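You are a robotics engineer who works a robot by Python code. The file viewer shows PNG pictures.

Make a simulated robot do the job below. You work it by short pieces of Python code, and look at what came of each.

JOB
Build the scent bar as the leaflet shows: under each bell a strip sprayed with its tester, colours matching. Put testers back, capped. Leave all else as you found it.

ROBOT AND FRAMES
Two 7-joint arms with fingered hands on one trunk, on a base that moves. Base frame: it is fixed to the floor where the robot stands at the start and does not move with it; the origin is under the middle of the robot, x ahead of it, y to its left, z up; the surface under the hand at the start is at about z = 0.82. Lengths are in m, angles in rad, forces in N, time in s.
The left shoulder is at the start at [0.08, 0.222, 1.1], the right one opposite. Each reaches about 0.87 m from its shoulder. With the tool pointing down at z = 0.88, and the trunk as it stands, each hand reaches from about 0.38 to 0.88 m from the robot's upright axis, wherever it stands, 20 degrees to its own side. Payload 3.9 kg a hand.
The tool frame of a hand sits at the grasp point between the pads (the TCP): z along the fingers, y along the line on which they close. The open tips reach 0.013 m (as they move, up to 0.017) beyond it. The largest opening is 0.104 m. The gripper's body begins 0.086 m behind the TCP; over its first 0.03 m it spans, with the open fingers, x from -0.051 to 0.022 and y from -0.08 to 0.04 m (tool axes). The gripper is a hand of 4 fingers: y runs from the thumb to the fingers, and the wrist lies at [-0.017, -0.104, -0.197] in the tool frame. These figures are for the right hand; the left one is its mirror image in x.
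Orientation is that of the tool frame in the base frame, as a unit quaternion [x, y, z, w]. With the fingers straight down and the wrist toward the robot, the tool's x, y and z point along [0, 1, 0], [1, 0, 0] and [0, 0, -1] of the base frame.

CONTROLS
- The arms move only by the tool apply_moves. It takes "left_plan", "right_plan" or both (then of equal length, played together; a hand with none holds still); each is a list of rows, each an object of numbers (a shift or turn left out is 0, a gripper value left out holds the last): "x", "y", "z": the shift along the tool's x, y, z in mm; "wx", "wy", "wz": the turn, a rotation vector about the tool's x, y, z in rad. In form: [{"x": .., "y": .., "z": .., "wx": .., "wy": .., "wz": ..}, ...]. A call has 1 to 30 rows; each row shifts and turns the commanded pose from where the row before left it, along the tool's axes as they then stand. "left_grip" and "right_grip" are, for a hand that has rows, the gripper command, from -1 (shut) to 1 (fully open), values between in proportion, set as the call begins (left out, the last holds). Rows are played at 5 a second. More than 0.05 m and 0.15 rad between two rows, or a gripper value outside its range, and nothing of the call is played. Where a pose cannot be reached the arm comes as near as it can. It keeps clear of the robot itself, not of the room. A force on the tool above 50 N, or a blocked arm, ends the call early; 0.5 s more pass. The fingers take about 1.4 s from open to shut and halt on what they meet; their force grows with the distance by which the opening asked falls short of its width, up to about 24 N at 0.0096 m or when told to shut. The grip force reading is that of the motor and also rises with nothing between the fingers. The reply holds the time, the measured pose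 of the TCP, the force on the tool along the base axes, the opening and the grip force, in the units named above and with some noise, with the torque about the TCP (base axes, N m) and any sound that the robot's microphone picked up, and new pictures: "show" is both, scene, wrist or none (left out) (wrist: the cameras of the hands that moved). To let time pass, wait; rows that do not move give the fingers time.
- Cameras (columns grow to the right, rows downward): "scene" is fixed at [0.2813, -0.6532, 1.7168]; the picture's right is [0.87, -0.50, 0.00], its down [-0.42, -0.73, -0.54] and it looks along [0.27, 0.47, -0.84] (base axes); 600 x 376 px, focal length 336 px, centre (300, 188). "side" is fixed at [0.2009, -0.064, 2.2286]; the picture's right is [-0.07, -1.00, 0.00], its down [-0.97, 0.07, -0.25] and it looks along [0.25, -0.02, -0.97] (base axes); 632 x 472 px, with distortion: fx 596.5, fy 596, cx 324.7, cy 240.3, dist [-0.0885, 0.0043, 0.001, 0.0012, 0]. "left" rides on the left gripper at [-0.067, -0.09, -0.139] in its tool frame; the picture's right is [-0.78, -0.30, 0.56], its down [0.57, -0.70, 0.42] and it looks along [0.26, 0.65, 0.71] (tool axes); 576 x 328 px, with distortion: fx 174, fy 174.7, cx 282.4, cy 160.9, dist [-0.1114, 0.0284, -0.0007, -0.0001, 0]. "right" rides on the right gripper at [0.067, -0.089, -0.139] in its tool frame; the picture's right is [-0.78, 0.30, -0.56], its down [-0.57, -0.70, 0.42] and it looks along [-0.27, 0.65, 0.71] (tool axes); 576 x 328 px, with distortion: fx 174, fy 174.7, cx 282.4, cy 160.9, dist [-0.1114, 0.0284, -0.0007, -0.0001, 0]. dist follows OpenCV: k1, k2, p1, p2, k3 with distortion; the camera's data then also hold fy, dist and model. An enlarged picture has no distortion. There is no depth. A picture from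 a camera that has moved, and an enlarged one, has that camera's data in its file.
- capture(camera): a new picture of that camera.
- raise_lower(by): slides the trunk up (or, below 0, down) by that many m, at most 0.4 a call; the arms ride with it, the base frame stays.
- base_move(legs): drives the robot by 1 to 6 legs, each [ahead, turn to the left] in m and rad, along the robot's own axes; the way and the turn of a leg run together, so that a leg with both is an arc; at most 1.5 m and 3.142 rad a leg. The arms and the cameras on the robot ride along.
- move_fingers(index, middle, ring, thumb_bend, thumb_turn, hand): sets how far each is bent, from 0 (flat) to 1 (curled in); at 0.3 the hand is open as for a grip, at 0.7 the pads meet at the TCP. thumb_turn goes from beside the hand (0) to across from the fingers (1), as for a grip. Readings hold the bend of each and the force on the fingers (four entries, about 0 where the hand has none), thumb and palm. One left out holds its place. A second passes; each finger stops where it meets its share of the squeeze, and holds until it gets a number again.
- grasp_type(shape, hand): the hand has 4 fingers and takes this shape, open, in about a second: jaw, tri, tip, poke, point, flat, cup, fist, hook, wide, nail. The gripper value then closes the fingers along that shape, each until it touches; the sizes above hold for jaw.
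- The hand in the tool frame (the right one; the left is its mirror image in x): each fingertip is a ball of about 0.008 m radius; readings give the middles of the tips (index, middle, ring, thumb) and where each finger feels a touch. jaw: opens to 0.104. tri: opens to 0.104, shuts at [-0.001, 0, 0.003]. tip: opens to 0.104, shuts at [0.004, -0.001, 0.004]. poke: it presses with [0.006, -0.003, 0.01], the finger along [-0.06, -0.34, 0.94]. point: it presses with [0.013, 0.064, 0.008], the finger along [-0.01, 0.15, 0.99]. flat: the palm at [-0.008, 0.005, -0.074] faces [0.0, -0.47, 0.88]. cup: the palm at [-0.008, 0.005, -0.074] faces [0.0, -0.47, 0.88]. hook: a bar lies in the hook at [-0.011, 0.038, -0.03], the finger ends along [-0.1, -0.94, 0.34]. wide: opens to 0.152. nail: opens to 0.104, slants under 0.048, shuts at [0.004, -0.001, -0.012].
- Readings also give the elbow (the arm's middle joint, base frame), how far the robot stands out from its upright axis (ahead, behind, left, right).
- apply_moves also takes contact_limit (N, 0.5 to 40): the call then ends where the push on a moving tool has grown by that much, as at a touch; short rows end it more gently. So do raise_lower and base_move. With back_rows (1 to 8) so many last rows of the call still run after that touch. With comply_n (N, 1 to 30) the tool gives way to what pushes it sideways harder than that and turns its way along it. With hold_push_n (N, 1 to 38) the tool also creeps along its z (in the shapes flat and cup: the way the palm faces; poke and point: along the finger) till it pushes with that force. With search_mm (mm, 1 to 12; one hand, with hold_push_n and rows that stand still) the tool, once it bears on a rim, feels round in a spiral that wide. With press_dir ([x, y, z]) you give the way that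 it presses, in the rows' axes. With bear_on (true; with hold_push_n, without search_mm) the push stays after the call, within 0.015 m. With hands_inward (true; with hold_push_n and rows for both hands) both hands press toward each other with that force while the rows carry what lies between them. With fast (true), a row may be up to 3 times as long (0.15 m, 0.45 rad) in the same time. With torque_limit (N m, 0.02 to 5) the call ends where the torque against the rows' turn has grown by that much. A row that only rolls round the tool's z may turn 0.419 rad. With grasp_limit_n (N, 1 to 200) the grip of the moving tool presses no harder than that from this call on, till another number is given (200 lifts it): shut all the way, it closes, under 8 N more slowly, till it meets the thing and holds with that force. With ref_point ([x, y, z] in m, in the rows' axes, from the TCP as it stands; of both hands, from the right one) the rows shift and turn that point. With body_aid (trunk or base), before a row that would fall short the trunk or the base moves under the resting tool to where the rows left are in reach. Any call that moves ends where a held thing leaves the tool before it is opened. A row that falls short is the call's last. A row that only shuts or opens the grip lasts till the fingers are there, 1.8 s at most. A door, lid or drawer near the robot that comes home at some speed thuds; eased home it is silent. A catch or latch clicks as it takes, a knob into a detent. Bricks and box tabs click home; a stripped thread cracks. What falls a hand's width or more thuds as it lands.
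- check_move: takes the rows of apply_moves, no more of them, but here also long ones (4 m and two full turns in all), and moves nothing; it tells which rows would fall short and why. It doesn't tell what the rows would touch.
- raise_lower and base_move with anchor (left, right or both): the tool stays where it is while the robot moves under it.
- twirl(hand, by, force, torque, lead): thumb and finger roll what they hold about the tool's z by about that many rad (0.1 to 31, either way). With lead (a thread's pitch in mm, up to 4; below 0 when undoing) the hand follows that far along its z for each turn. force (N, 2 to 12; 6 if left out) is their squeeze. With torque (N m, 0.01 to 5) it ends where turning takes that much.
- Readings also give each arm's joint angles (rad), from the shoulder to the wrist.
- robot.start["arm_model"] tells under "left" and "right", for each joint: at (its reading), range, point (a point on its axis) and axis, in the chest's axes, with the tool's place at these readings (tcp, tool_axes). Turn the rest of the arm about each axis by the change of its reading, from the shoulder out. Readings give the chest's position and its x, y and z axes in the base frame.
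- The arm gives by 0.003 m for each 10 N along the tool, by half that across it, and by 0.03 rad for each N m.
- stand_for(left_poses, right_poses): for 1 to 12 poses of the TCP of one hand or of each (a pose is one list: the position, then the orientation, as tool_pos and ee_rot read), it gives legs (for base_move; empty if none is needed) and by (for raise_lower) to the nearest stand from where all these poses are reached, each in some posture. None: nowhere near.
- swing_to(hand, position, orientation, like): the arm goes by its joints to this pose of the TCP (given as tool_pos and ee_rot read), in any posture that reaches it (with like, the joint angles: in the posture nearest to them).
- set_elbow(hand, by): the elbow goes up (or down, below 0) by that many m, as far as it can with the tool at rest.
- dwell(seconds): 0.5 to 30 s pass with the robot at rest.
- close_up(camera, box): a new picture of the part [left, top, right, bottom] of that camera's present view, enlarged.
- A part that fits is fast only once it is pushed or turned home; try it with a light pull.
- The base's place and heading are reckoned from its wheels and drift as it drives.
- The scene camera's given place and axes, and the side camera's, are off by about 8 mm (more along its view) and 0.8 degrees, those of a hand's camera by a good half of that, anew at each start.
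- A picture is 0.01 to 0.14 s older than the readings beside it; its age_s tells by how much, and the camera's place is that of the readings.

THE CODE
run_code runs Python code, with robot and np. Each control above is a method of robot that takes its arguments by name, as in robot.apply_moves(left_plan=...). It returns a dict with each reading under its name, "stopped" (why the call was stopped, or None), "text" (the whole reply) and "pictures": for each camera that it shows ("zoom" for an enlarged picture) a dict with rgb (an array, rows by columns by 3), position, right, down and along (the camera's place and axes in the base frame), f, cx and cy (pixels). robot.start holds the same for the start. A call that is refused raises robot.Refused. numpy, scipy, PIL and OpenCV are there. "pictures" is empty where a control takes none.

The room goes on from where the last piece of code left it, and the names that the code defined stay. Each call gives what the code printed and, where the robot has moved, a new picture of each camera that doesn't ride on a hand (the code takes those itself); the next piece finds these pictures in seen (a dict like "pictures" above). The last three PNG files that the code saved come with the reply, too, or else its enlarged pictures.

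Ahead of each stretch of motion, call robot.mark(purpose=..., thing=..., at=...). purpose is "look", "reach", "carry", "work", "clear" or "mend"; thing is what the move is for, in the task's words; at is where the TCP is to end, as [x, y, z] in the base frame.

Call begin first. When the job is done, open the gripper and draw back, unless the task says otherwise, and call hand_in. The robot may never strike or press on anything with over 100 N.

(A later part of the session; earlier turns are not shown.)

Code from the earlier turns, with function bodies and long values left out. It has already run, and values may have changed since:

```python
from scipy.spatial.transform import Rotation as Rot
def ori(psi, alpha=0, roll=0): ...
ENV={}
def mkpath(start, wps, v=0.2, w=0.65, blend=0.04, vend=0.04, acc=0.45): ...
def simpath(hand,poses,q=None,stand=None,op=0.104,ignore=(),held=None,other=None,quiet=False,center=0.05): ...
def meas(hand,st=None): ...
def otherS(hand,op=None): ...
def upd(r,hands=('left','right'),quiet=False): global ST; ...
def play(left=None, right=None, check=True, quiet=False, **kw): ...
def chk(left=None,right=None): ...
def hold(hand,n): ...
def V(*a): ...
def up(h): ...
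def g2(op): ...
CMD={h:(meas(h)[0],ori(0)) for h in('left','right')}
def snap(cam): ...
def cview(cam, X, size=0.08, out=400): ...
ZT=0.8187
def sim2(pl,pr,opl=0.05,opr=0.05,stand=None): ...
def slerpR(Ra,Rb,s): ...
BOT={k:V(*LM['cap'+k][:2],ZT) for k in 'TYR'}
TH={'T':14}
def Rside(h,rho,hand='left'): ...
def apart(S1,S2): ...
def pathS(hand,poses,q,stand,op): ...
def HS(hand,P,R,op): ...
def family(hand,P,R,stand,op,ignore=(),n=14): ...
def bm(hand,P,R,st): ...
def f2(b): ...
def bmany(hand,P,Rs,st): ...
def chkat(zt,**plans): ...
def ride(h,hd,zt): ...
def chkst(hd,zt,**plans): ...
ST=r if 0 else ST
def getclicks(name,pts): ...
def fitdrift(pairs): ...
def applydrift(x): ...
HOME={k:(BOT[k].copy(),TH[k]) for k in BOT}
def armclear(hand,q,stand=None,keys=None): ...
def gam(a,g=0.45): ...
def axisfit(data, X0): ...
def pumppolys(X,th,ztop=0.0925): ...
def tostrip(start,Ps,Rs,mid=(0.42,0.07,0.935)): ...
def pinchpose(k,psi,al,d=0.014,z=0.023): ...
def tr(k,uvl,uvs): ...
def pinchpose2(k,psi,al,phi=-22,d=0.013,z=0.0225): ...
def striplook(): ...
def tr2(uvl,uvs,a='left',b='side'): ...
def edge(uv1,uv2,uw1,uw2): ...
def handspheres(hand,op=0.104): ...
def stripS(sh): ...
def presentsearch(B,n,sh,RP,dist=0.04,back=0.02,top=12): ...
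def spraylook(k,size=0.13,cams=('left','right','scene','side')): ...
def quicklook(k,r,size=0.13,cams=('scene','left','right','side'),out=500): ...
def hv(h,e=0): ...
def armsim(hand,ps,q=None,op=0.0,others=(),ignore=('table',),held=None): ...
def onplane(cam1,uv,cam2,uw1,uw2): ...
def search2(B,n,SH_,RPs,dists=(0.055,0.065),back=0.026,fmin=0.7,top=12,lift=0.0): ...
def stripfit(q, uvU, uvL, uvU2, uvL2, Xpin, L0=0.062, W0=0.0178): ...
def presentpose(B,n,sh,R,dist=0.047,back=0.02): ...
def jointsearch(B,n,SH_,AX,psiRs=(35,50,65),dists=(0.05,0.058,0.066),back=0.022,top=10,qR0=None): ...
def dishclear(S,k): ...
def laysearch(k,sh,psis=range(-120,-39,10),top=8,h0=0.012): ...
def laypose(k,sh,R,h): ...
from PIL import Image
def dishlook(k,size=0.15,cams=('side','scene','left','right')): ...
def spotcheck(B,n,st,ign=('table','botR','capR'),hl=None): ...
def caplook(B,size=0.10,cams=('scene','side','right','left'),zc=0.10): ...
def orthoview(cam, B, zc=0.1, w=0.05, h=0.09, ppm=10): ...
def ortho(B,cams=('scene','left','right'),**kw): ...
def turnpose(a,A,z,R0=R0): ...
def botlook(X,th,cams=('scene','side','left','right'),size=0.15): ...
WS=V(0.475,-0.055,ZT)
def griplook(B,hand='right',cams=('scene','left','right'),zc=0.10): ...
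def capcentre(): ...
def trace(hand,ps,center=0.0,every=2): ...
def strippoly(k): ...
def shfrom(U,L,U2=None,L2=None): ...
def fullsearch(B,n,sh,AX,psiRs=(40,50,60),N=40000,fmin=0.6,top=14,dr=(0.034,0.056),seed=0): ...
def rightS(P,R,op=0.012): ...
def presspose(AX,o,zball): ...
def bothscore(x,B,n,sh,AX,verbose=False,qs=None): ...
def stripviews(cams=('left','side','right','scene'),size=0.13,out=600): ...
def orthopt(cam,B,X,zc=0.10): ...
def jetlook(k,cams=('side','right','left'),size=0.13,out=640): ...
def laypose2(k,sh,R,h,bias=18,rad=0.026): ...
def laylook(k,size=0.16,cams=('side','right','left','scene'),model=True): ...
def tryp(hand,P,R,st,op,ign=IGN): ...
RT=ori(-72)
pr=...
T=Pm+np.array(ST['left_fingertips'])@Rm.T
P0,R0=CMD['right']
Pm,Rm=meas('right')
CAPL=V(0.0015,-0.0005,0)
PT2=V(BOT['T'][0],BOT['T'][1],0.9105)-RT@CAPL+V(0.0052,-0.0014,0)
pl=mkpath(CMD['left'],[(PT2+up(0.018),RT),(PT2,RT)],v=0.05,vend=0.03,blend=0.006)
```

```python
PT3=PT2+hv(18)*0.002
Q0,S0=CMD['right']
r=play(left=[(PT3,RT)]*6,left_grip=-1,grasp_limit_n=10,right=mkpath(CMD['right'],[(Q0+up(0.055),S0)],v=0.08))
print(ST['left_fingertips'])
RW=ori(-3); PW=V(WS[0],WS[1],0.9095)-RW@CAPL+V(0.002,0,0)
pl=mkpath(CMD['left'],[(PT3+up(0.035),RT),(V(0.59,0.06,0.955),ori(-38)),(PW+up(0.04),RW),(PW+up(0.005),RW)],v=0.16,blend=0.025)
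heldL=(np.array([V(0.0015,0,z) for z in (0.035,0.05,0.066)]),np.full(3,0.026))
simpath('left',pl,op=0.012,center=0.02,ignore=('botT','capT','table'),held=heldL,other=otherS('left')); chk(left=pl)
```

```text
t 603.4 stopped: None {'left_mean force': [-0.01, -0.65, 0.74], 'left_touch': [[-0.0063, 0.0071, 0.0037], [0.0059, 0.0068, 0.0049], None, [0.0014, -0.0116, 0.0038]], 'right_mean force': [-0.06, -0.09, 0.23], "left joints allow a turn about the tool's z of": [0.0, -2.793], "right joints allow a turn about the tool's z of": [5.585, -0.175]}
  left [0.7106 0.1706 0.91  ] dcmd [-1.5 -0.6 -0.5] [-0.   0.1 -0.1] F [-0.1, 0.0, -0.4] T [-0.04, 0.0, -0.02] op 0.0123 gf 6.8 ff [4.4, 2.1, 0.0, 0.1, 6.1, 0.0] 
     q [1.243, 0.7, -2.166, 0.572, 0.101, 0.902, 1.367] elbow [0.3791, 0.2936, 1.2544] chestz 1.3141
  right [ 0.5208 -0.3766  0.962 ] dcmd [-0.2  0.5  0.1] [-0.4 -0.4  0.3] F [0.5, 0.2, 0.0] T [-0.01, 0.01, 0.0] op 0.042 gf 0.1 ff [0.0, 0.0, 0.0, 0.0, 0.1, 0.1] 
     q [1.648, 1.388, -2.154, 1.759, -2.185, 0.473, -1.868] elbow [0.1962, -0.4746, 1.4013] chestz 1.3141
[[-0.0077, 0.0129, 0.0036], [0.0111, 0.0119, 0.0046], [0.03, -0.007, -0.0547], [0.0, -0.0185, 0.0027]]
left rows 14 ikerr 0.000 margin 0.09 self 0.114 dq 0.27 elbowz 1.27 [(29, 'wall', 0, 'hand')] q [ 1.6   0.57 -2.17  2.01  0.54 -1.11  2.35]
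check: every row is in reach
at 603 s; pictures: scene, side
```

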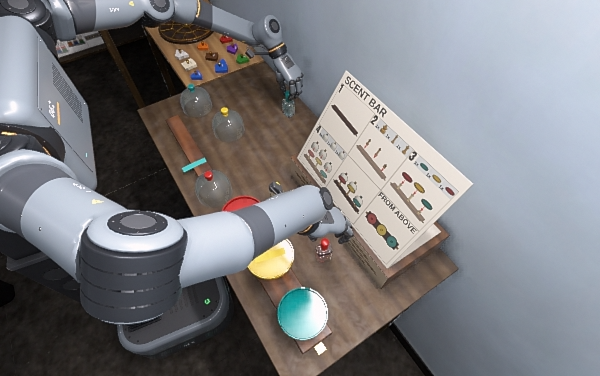

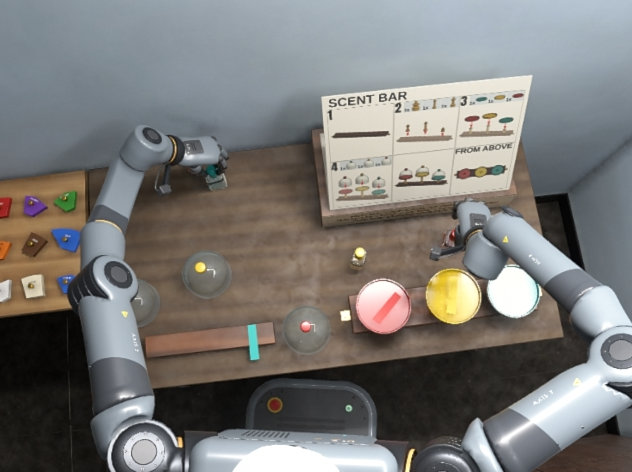

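```python
RlG=Rside(-97,46); PlG=V(WS[0],WS[1],ZT+0.027)-hv(-97)*0.002
pl4=mkpath((PW,RW),[(PW+hv(-97)*-0.02+up(0.02),slerpR(RW,RlG,0.3)),(PlG-hv(-97)*0.06+up(0.045),RlG),(PlG,RlG)],v=0.1)
chk(left=pl+pl4)
robot.mark(purpose='carry',thing='teal tester',at=[float(x) for x in PW])
r=play(left=pl,left_grip=-1,grasp_limit_n=10)
for c in ('scene','left','right','side'): snap(c)
Image.fromarray(np.hstack([orthoview(c,WS,zc=0.055,w=0.08,h=0.15,ppm=7) for c in ('scene','left')])).save('a.png')
botlook(WS,83)
```

```text
check: every row is in reach
t 606.7 stopped: None {'left_touch': [[-0.0061, 0.008, 0.0039], [0.0079, 0.0062, 0.0029], None, [0.0019, -0.0112, 0.0037]], "left joints allow a turn about the tool's z of": [5.934, -1.396]}
  left [ 0.477  -0.0564  0.9135] dcmd [-0.4  0.1 -1. ] [ 0.2  0.2 -0.2] F [-0.2, 0.4, -0.3] T [-0.03, 0.0, 0.01] op 0.0113 gf 10.0 ff [6.9, 3.7, 0.1, 0.0, 9.5, 0.0] 
     q [1.545, 0.597, -2.115, 2.014, 0.524, -1.138, 2.297] elbow [0.4019, 0.2375, 1.3289] chestz 1.3137
scene right = [ 0.95 -0.31]
left right = [ 0.56 -0.83]
at 607 s; pictures: scene, side, a.png, b.png
```

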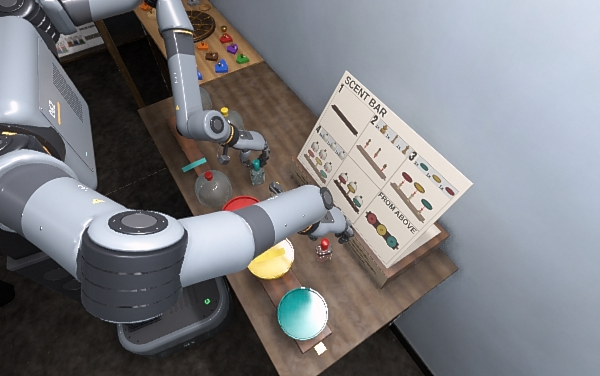

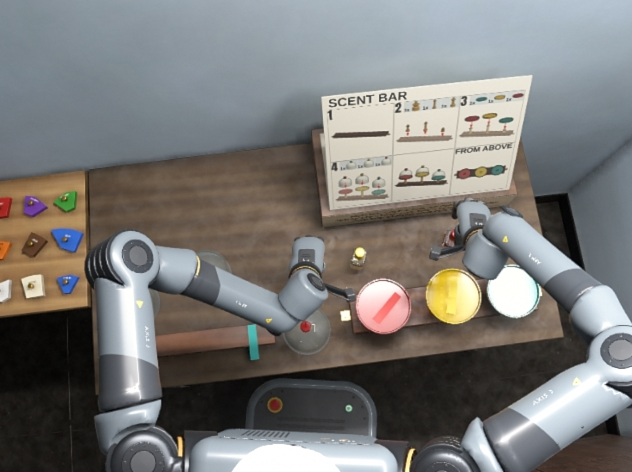

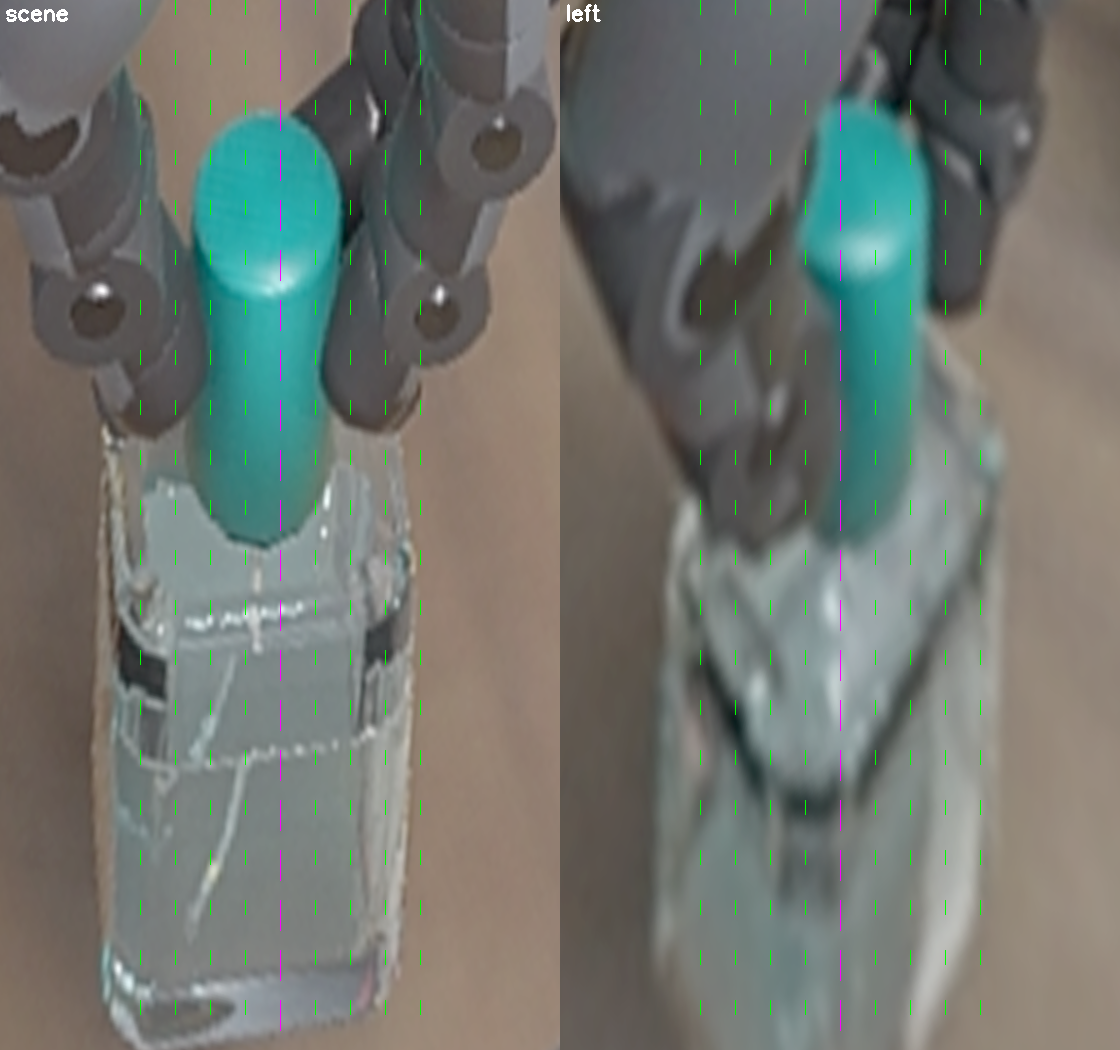

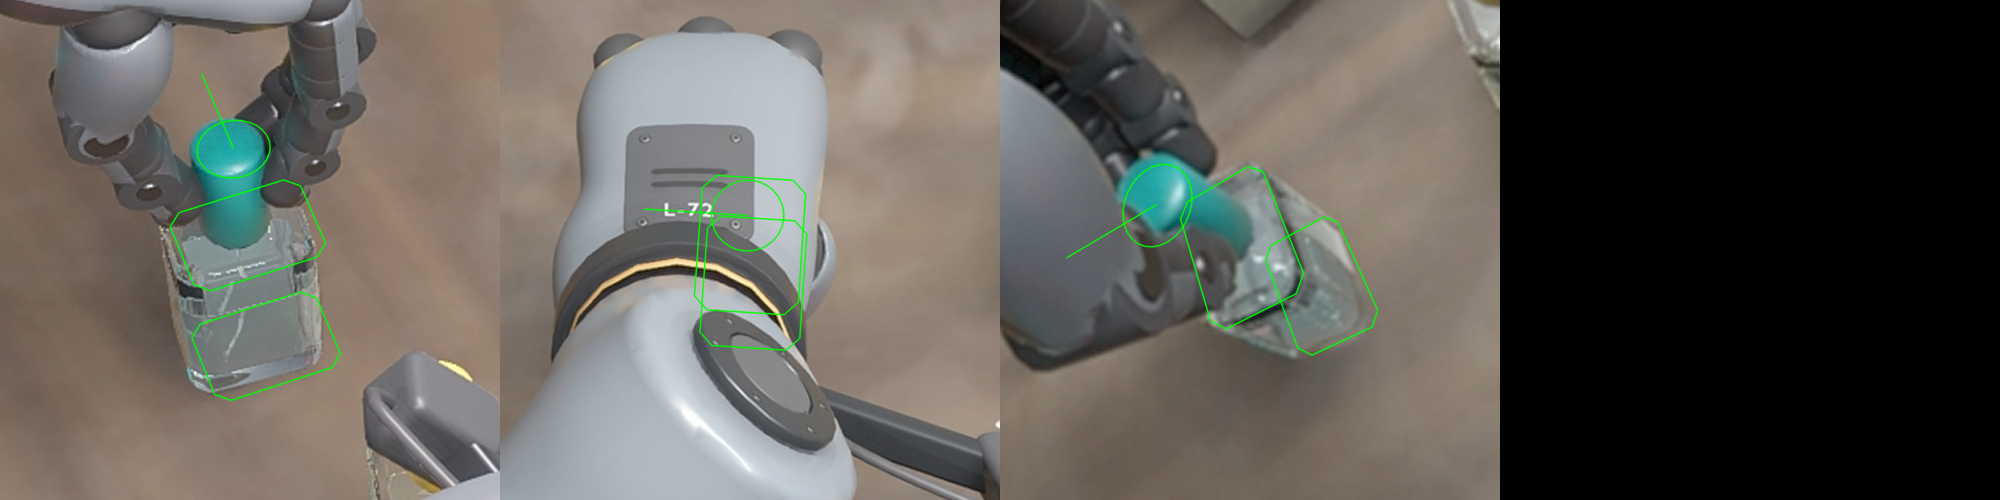

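```python
P0,R0=CMD['left']; R1=Rot.from_rotvec([-0.04,-0.01,0.03]).as_matrix()@R0
r=play(left=[(P0-up(0.001),R1)]+[(P0-up(z),R1) for z in (0.003,0.005,0.007,0.009)],contact_limit=2.5)
Pm,Rm=meas('left'); CMD['left']=(V(P0[0],P0[1],Pm[2]),R1)
r=play(left=hold('left',3),left_grip=g2(0.065))
BOT['T']=WS.copy(); TH['T']=83
ENV['botT']=('cyl',WS[:2].copy(),0.025,ZT,0.8817); ENV['capT']=('cyl',WS[:2].copy(),0.0105,ZT,0.9184)
for c in ('scene','left'): snap(c)
Image.fromarray(np.hstack([orthoview(c,WS,zc=0.055,w=0.08,h=0.15,ppm=7) for c in ('scene','left')])).save('a.png')
botlook(WS,83,cams=('scene','left'),size=0.12)
```

```text
t 608.1 stopped: stopped in row 5 (left hand): the force on the tool changed by as much as was asked; the commanded pose now lies on the row's line, as far along as the tool got {'left_touch': [[-0.0059, 0.0088, 0.0047], [0.0079, 0.0071, 0.0036], None, [0.0002, -0.0116, 0.0026]], "left joints allow a turn about the tool's z of": [6.283, -1.396], 'stopped in row 5 (left hand)': "the force on the tool changed by as much as was asked; the commanded pose now lies on the row's line, as far along as the tool got"}
  left [ 0.4773 -0.0573  0.9098] dcmd [-0.1 -0.8  4.3] [ 0.2 -0.  -0.2] F [-0.6, -0.9, -1.0] T [-0.01, -0.02, 0.0] op 0.0113 gf 10.1 ff [6.8, 4.0, 0.0, 0.0, 9.8, 0.0] 
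     q [1.513, 0.606, -2.11, 2.009, 0.475, -1.15, 2.347] elbow [0.4024, 0.243, 1.3221] chestz 1.3137
t 610.0 stopped: None {'left_mean force': [-0.13, -0.04, -0.05], 'right_mean force': [0.0, -0.07, -0.06], "left joints allow a turn about the tool's z of": [6.283, -1.396]}
  left [ 0.4771 -0.0573  0.91  ] dcmd [-0.3 -0.8  0.2] [ 0.2 -0.1 -0. ] F [-0.4, -0.3, 0.1] T [-0.06, 0.01, -0.02] op 0.0636 gf 0.1 ff [0.1, 0.1, 0.1, 0.0, 0.1, 0.1] 
     q [1.513, 0.606, -2.11, 2.009, 0.476, -1.15, 2.347] elbow [0.4024, 0.243, 1.3221] chestz 1.3137
scene right = [ 0.95 -0.31]
left right = [ 0.56 -0.83]
at 610 s; pictures: scene, side, a.png, b.png
```

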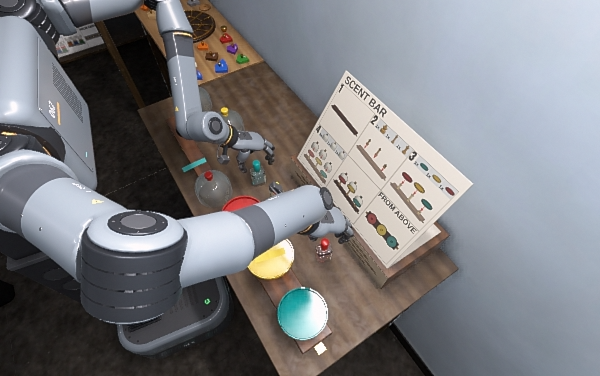

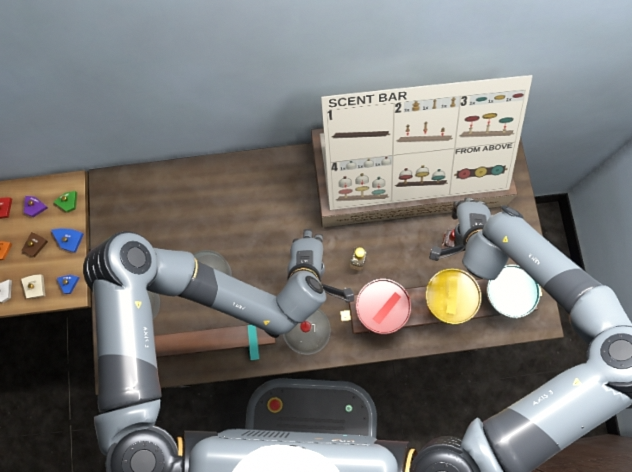

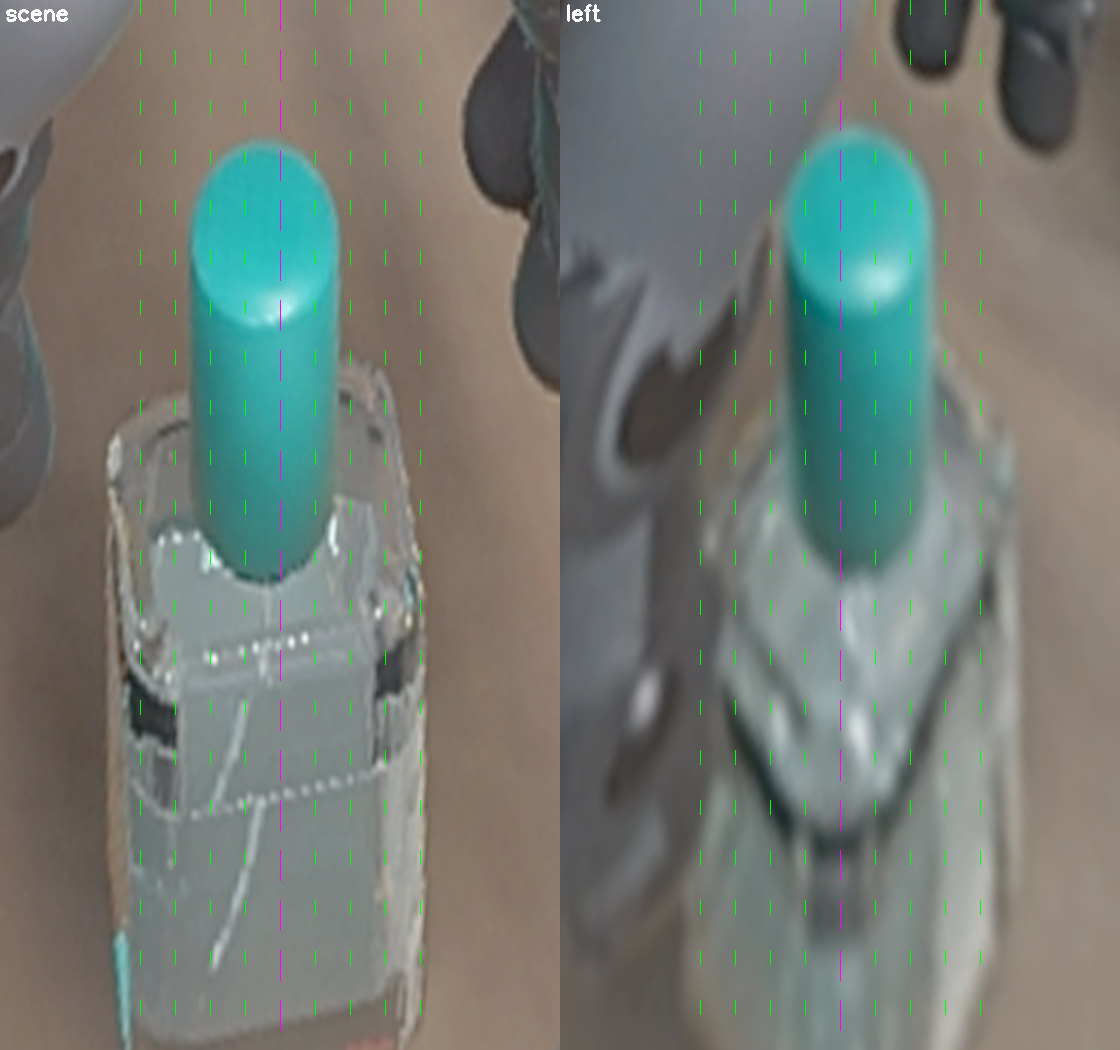

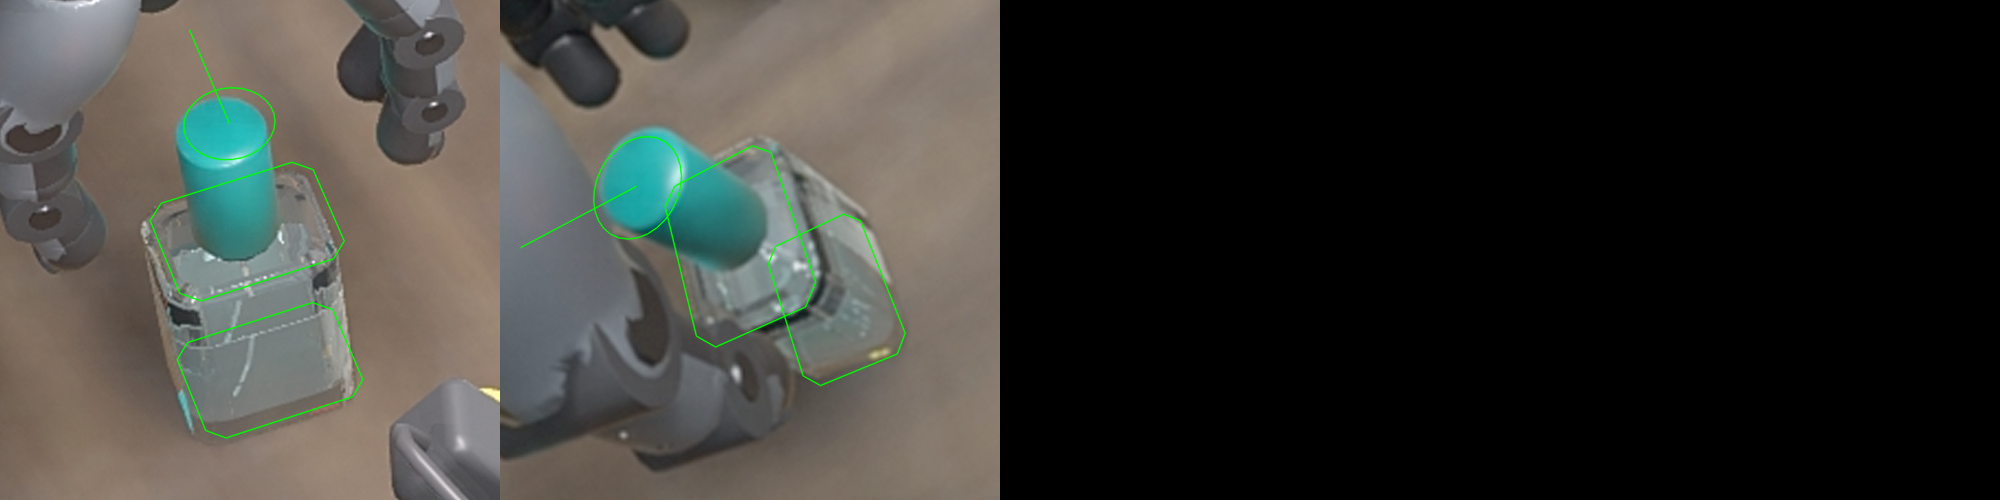

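```python
AXT=V(0.4764,-0.057,0); BOT['T']=V(0.4744,-0.057,ZT)
ENV['botT']=('cyl',BOT['T'][:2].copy(),0.0205,ZT,0.8797); ENV['capT']=('cyl',BOT['T'][:2].copy(),0.0105,ZT,0.9184)
RlG=Rside(-97,46); PlG=V(0.4751,-0.0555,0.8457)
P0,R0=CMD['left']
pl=mkpath(CMD['left'],[(P0+V(0.002,0.018,-0.008),slerpR(R0,RlG,0.55)),(PlG+hv(83)*0.012+up(0.018),RlG),(PlG,RlG)],v=0.08,blend=0.012)
simpath('left',pl,op=0.065,center=0.02,other=otherS('left'))
Rw=ori(2); CAPOFF=V(-0.0008,-0.0008,0); PG=V(AXT[0],AXT[1],0.908)-Rw@CAPOFF
pr=hold('right',2)+mkpath(CMD['right'],[(V(0.50,-0.25,0.98),ori(-6)),(PG+V(0.003,-0.02,0.055),Rw),(PG+up(0.024),Rw)],v=0.16,blend=0.025)
simpath('right',pr,op=0.042,center=0); sim2(pl,pr+[(PG,Rw)],0.065,0.042); chk(left=pl,right=pr); print(len(pl),len(pr))
```

```text
left rows 8 ikerr 0.000 margin 0.25 self 0.133 dq 0.24 elbowz 1.13 [(9, 'table', 7, 'hand'), (11, 'botT', 7, 'hand'), (19, 'capT', 0, 'hand'), (25, 'bellY', 6, 'arm')] q [ 0.45  0.82 -1.33  1.59 -0.74 -0.23  2.69]
right rows 15 ikerr 0.000 margin 0.41 self 0.127 dq 0.08 elbowz 1.35 [(11, 'capT', 14, 'hand')] q [ 1.56  0.69 -1.85  1.86 -2.4   0.99 -1.38]
arms apart 0.005 at row 15
check: every row is in reach
8 15
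at 610 s; pictures: scene, side
```

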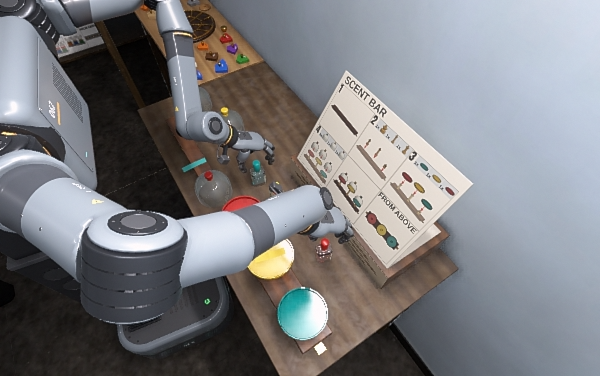

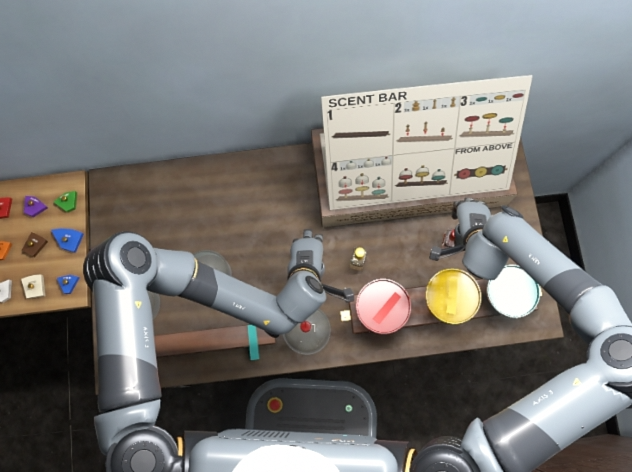

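```python
for ol,orr in ((0.065,0.034),(0.038,0.034),(0.038,0.012)): print(apart(HS('left',PlG,RlG,ol),HS('right',PG,Rw,orr)))
robot.mark(purpose='reach',thing='teal tester',at=[float(x) for x in PlG])
r=play(left=pl,right=pr,right_grip=g2(0.034))
Pm,Rm=meas('left'); print(Pm+np.array(ST['left_fingertips'])@Rm.T)
botlook(BOT['T'],83,cams=('scene','left','right'),size=0.13); Image.open('b.png').save('a.png')
ortho(WS,w=0.07)
Pm,Rm=meas('right'); T=Pm+np.array(ST['right_fingertips'])@Rm.T; print(Pm+Rm@CAPOFF)
```

```text
0.0063467188214784125
0.005401564119449979
0.011202653905071651
t 613.5 stopped: None {"left joints allow a turn about the tool's z of": [6.283, -1.047], "right joints allow a turn about the tool's z of": [5.76, -2.618]}
  left [ 0.4739 -0.0563  0.8439] dcmd [-1.2 -0.8 -1.8] [0.1 0.1 0.1] F [-0.3, 0.8, -0.1] T [0.0, 0.03, -0.02] op 0.0636 gf 0.2 ff [0.1, 0.0, 0.1, 0.1, 0.0, 0.0] 
     q [0.492, 0.831, -1.379, 1.602, -0.75, -0.253, 2.735] elbow [0.2528, 0.3804, 1.1298] chestz 1.3115
  right [ 0.4765 -0.0574  0.9293] dcmd [-0.7 -1.2 -2.7] [-0.7 -0.3 -0.1] F [0.4, -0.2, 0.2] T [0.0, 0.0, 0.05] op 0.0356 gf 0.0 ff [0.0, 0.1, 0.1, 0.0, 0.1, 0.1] 
     q [1.553, 0.691, -1.838, 1.873, -2.416, 1.014, -1.381] elbow [0.3352, -0.3411, 1.3437] chestz 1.3115
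[[ 0.5126 -0.0713  0.8485]
 [ 0.5144 -0.0567  0.834 ]
 [ 0.4739  0.0036  0.86  ]
 [ 0.4327 -0.0532  0.842 ]]
scene right = [ 0.95 -0.31]
left right = [-0.61 -0.8 ]
right right = [-0.52 -0.85]
[ 0.4757 -0.0582  0.9293]
at 613 s; pictures: scene, side, a.png
```

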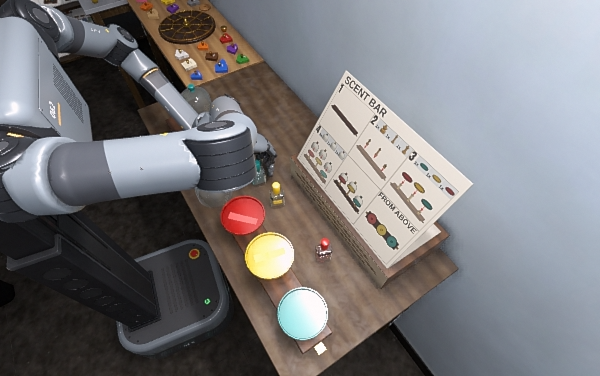

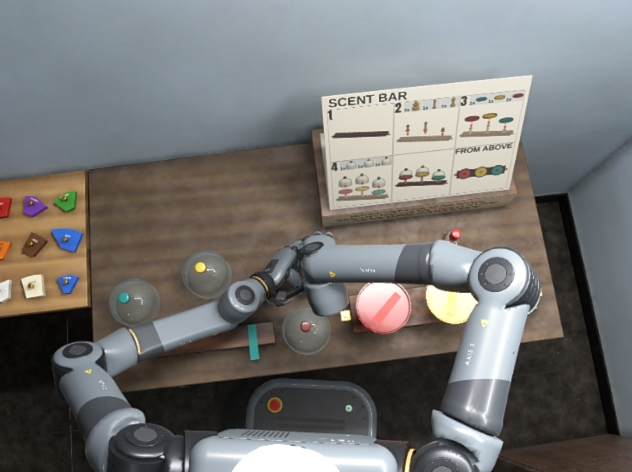

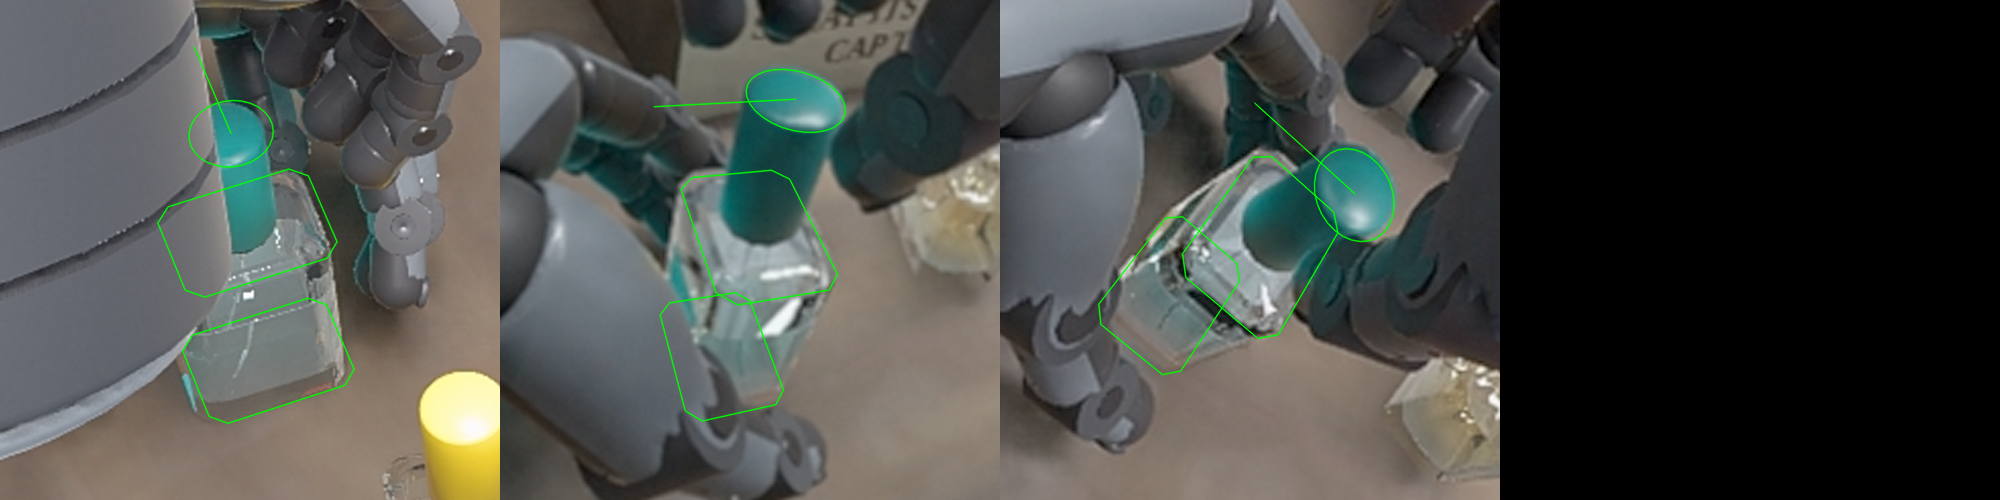

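```python
P,R=CMD['left']; P=P+V(0.0012,0.0018,0)
PG=V(0.4763,-0.0566,0.9085)-Rw@CAPOFF
pr=mkpath(CMD['right'],[(PG,Rw)],v=0.04,vend=0.03)
r=play(left=[(P,R)]*max(6,len(pr)),left_grip=-1,grasp_limit_n=18,right=pr)
r=play(right=hold('right',1),right_grip=-1,grasp_limit_n=10)
upd(r,hands=('left',)); print(ST['right_fingertips'])
ortho(WS,w=0.05,zc=0.085)
```

```text
t 615.1 stopped: None {'left_mean force': [0.05, 0.17, 0.24], 'left_touch': [[-0.0089, 0.0199, 0.0043], [0.0104, 0.0213, 0.0037], None, [-0.0005, -0.0213, 0.003]], 'right_mean force': [-0.13, -0.14, 0.1], "left joints allow a turn about the tool's z of": [5.236, -0.873], "right joints allow a turn about the tool's z of": [5.76, -2.443]}
  left [ 0.4743 -0.0552  0.8453] dcmd [-2.  -1.5 -0.4] [ 0.1 -0.  -0. ] F [-0.6, -0.3, 0.1] T [-0.03, 0.0, 0.02] op 0.0367 gf 18.0 ff [6.9, 6.9, 0.1, 0.0, 14.1, 0.0] 
     q [0.464, 0.824, -1.349, 1.597, -0.73, -0.239, 2.688] elbow [0.246, 0.3793, 1.1252] chestz 1.3141
  right [ 0.475  -0.0567  0.9054] dcmd [-2.1 -0.9 -3.1] [-0.6 -0.3  0.1] F [0.4, -0.4, -0.5] T [-0.01, -0.01, -0.03] op 0.0356 gf 0.2 ff [0.0, 0.0, 0.0, 0.1, 0.0, 0.1] 
     q [1.504, 0.648, -1.854, 1.822, -2.468, 1.002, -1.358] elbow [0.3369, -0.3335, 1.3282] chestz 1.3141
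t 616.6 stopped: None {'left_mean force': [-0.46, -0.03, 0.19], 'left_touch': [[-0.0081, 0.0199, 0.0039], [0.0111, 0.0193, 0.0045], None, [0.0, -0.0225, 0.003]], 'right_mean force': [0.57, 0.38, 0.27], 'right_touch': [[0.0033, 0.0052, 0.0036], [-0.0072, 0.0045, 0.0039], None, [0.0005, -0.0139, 0.0034]], "right joints allow a turn about the tool's z of": [5.76, -2.443]}
  right [ 0.4755 -0.0567  0.9058] dcmd [-1.6 -0.9 -2.7] [-0.6 -0.3  0.1] F [0.8, -0.5, 1.0] T [0.02, -0.01, -0.01] op 0.0133 gf 4.6 ff [1.3, 1.3, 0.0, 0.1, 1.4, 0.0] 
     q [1.506, 0.648, -1.854, 1.822, -2.468, 1.002, -1.358] elbow [0.3369, -0.3335, 1.3282] chestz 1.3141
t 616.6 stopped: None {'left_mean force': [-0.46, -0.03, 0.19], 'left_touch': [[-0.0081, 0.0199, 0.0039], [0.0111, 0.0193, 0.0045], None, [0.0, -0.0225, 0.003]], 'right_mean force': [0.57, 0.38, 0.27], 'right_touch': [[0.0033, 0.0052, 0.0036], [-0.0072, 0.0045, 0.0039], None, [0.0005, -0.0139, 0.0034]], "right joints allow a turn about the tool's z of": [5.76, -2.443]}
  left [ 0.4744 -0.0551  0.8453] dcmd [-1.9 -1.4 -0.4] [0.1 0.2 0. ] F [-0.9, -0.5, 0.7] T [-0.01, -0.03, 0.02] op 0.0351 gf 17.9 ff [8.4, 8.5, 0.0, 0.0, 17.6, 0.0] 
     q [0.464, 0.824, -1.347, 1.597, -0.731, -0.239, 2.688] elbow [0.246, 0.3793, 1.1252] chestz 1.3141
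[[0.0076, 0.0126, 0.0042], [-0.0115, 0.0099, 0.0043], [-0.0299, 0.0048, -0.0001], [0.0001, -0.0209, 0.003]]
scene right = [ 0.95 -0.31]
left right = [-0.62 -0.79]
right right = [-0.54 -0.84]
at 617 s; pictures: scene, side, b.png
```

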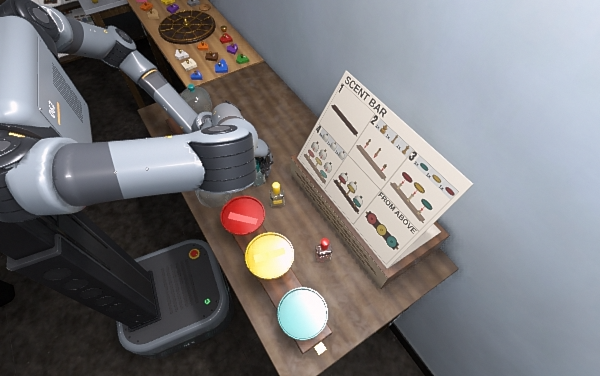

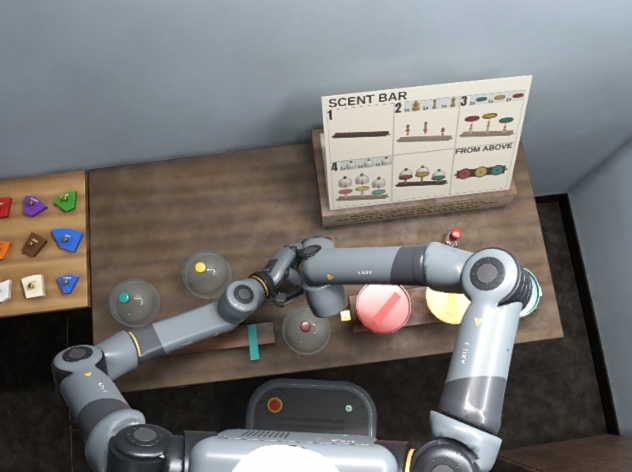

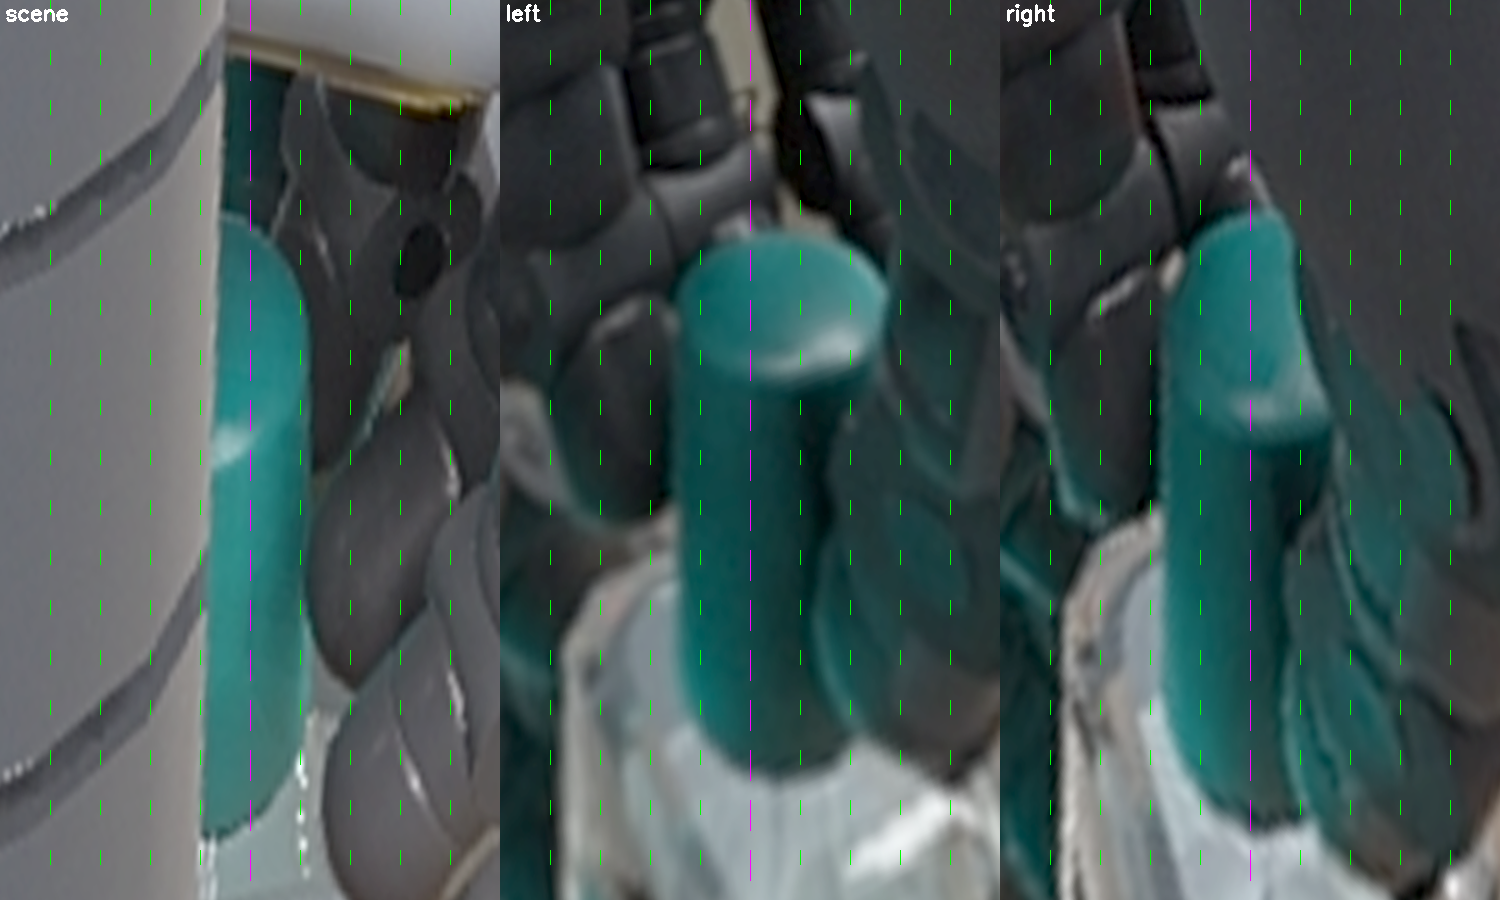

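```python
Pm,Rm=meas('right'); CMD['right']=(Pm+V(0.0003,0,0.0003),Rot.from_rotvec(np.radians([-0.4,-0.2,0])).as_matrix()@Rw)
P0,R1=CMD['right']; P0=P0+V(-0.0018,0,0)
robot.mark(purpose='work',thing='teal tester cap',at=[float(x) for x in P0+up(0.045)])
r=play(right=[(P0,R1)]*3,right_grip=-1,grasp_limit_n=10)
if ST['right_finger forces'][4]>5:
    PCAP=(P0.copy(),R1.copy())
    r=play(right=[(P0+up(z),R1) for z in (0.003,0.006,0.009,0.012,0.016,0.021,0.028,0.036,0.044)],contact_limit=15)
    upd(r,hands=('left',))
ortho(WS,w=0.05,zc=0.10); print(ST['right_fingertips'])
```

```text
t 617.3 stopped: None {'left_mean force': [-1.48, 0.0, 0.9], 'left_touch': [[-0.0094, 0.0206, 0.0046], [0.0114, 0.0198, 0.0042], None, [0.0, -0.0219, 0.0029]], 'right_mean force': [1.89, 0.02, 0.03], 'right_touch': [[0.0052, 0.0071, 0.0048], [-0.0076, 0.0061, 0.0036], None, [0.0006, -0.0126, 0.0018]], "right joints allow a turn about the tool's z of": [5.76, -2.443]}
  right [ 0.4741 -0.056   0.9057] dcmd [ 0.1  0.7 -0.4] [-0.2 -0.1  0.1] F [1.5, 0.6, 0.1] T [-0.01, -0.04, 0.0] op 0.0136 gf 7.4 ff [4.2, 3.6, 0.0, 0.0, 5.7, 0.0] 
     q [1.504, 0.649, -1.854, 1.827, -2.471, 1.004, -1.354] elbow [0.3355, -0.3311, 1.3273] chestz 1.3141
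t 619.8 stopped: None {'left_touch': [[-0.0088, 0.0199, 0.0042], [0.011, 0.0198, 0.0034], None, [0.0, -0.0223, 0.0033]], 'right_touch': [[0.0047, 0.0057, 0.0038], [-0.0083, 0.0056, 0.004], None, [-0.0005, -0.0121, 0.0022]], "right joints allow a turn about the tool's z of": [5.76, -2.618], 'heard': 'pop'}
  right [ 0.4736 -0.054   0.9494] dcmd [-0.4  2.7 -0.7] [-0.2 -0.1  0.1] F [-0.9, 0.7, -0.2] T [-0.03, 0.0, -0.04] op 0.0136 gf 7.3 ff [2.7, 3.8, 0.0, 0.1, 5.8, 0.0] 
     q [1.585, 0.714, -1.82, 1.906, -2.377, 1.028, -1.398] elbow [0.3317, -0.339, 1.3555] chestz 1.3141
t 619.8 stopped: None {'left_touch': [[-0.0088, 0.0199, 0.0042], [0.011, 0.0198, 0.0034], None, [0.0, -0.0223, 0.0033]], 'right_touch': [[0.0047, 0.0057, 0.0038], [-0.0083, 0.0056, 0.004], None, [-0.0005, -0.0121, 0.0022]], "right joints allow a turn about the tool's z of": [5.76, -2.618], 'heard': 'pop'}
  left [ 0.4746 -0.055   0.8453] dcmd [-1.7 -1.3 -0.4] [0.1 0.2 0. ] F [-0.3, -0.4, 0.6] T [0.0, -0.02, 0.0] op 0.0348 gf 17.7 ff [9.3, 8.5, 0.0, 0.1, 17.6, 0.0] 
     q [0.464, 0.824, -1.349, 1.597, -0.73, -0.239, 2.688] elbow [0.2461, 0.3801, 1.1265] chestz 1.3141
scene right = [ 0.95 -0.31]
left right = [-0.62 -0.78]
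right right = [-0.53 -0.85]
[[0.0079, 0.0104, 0.0047], [-0.0111, 0.01, 0.0045], [-0.0299, 0.0048, -0.0001], [-0.0007, -0.0201, 0.0023]]
at 620 s; pictures: scene, side, b.png
```

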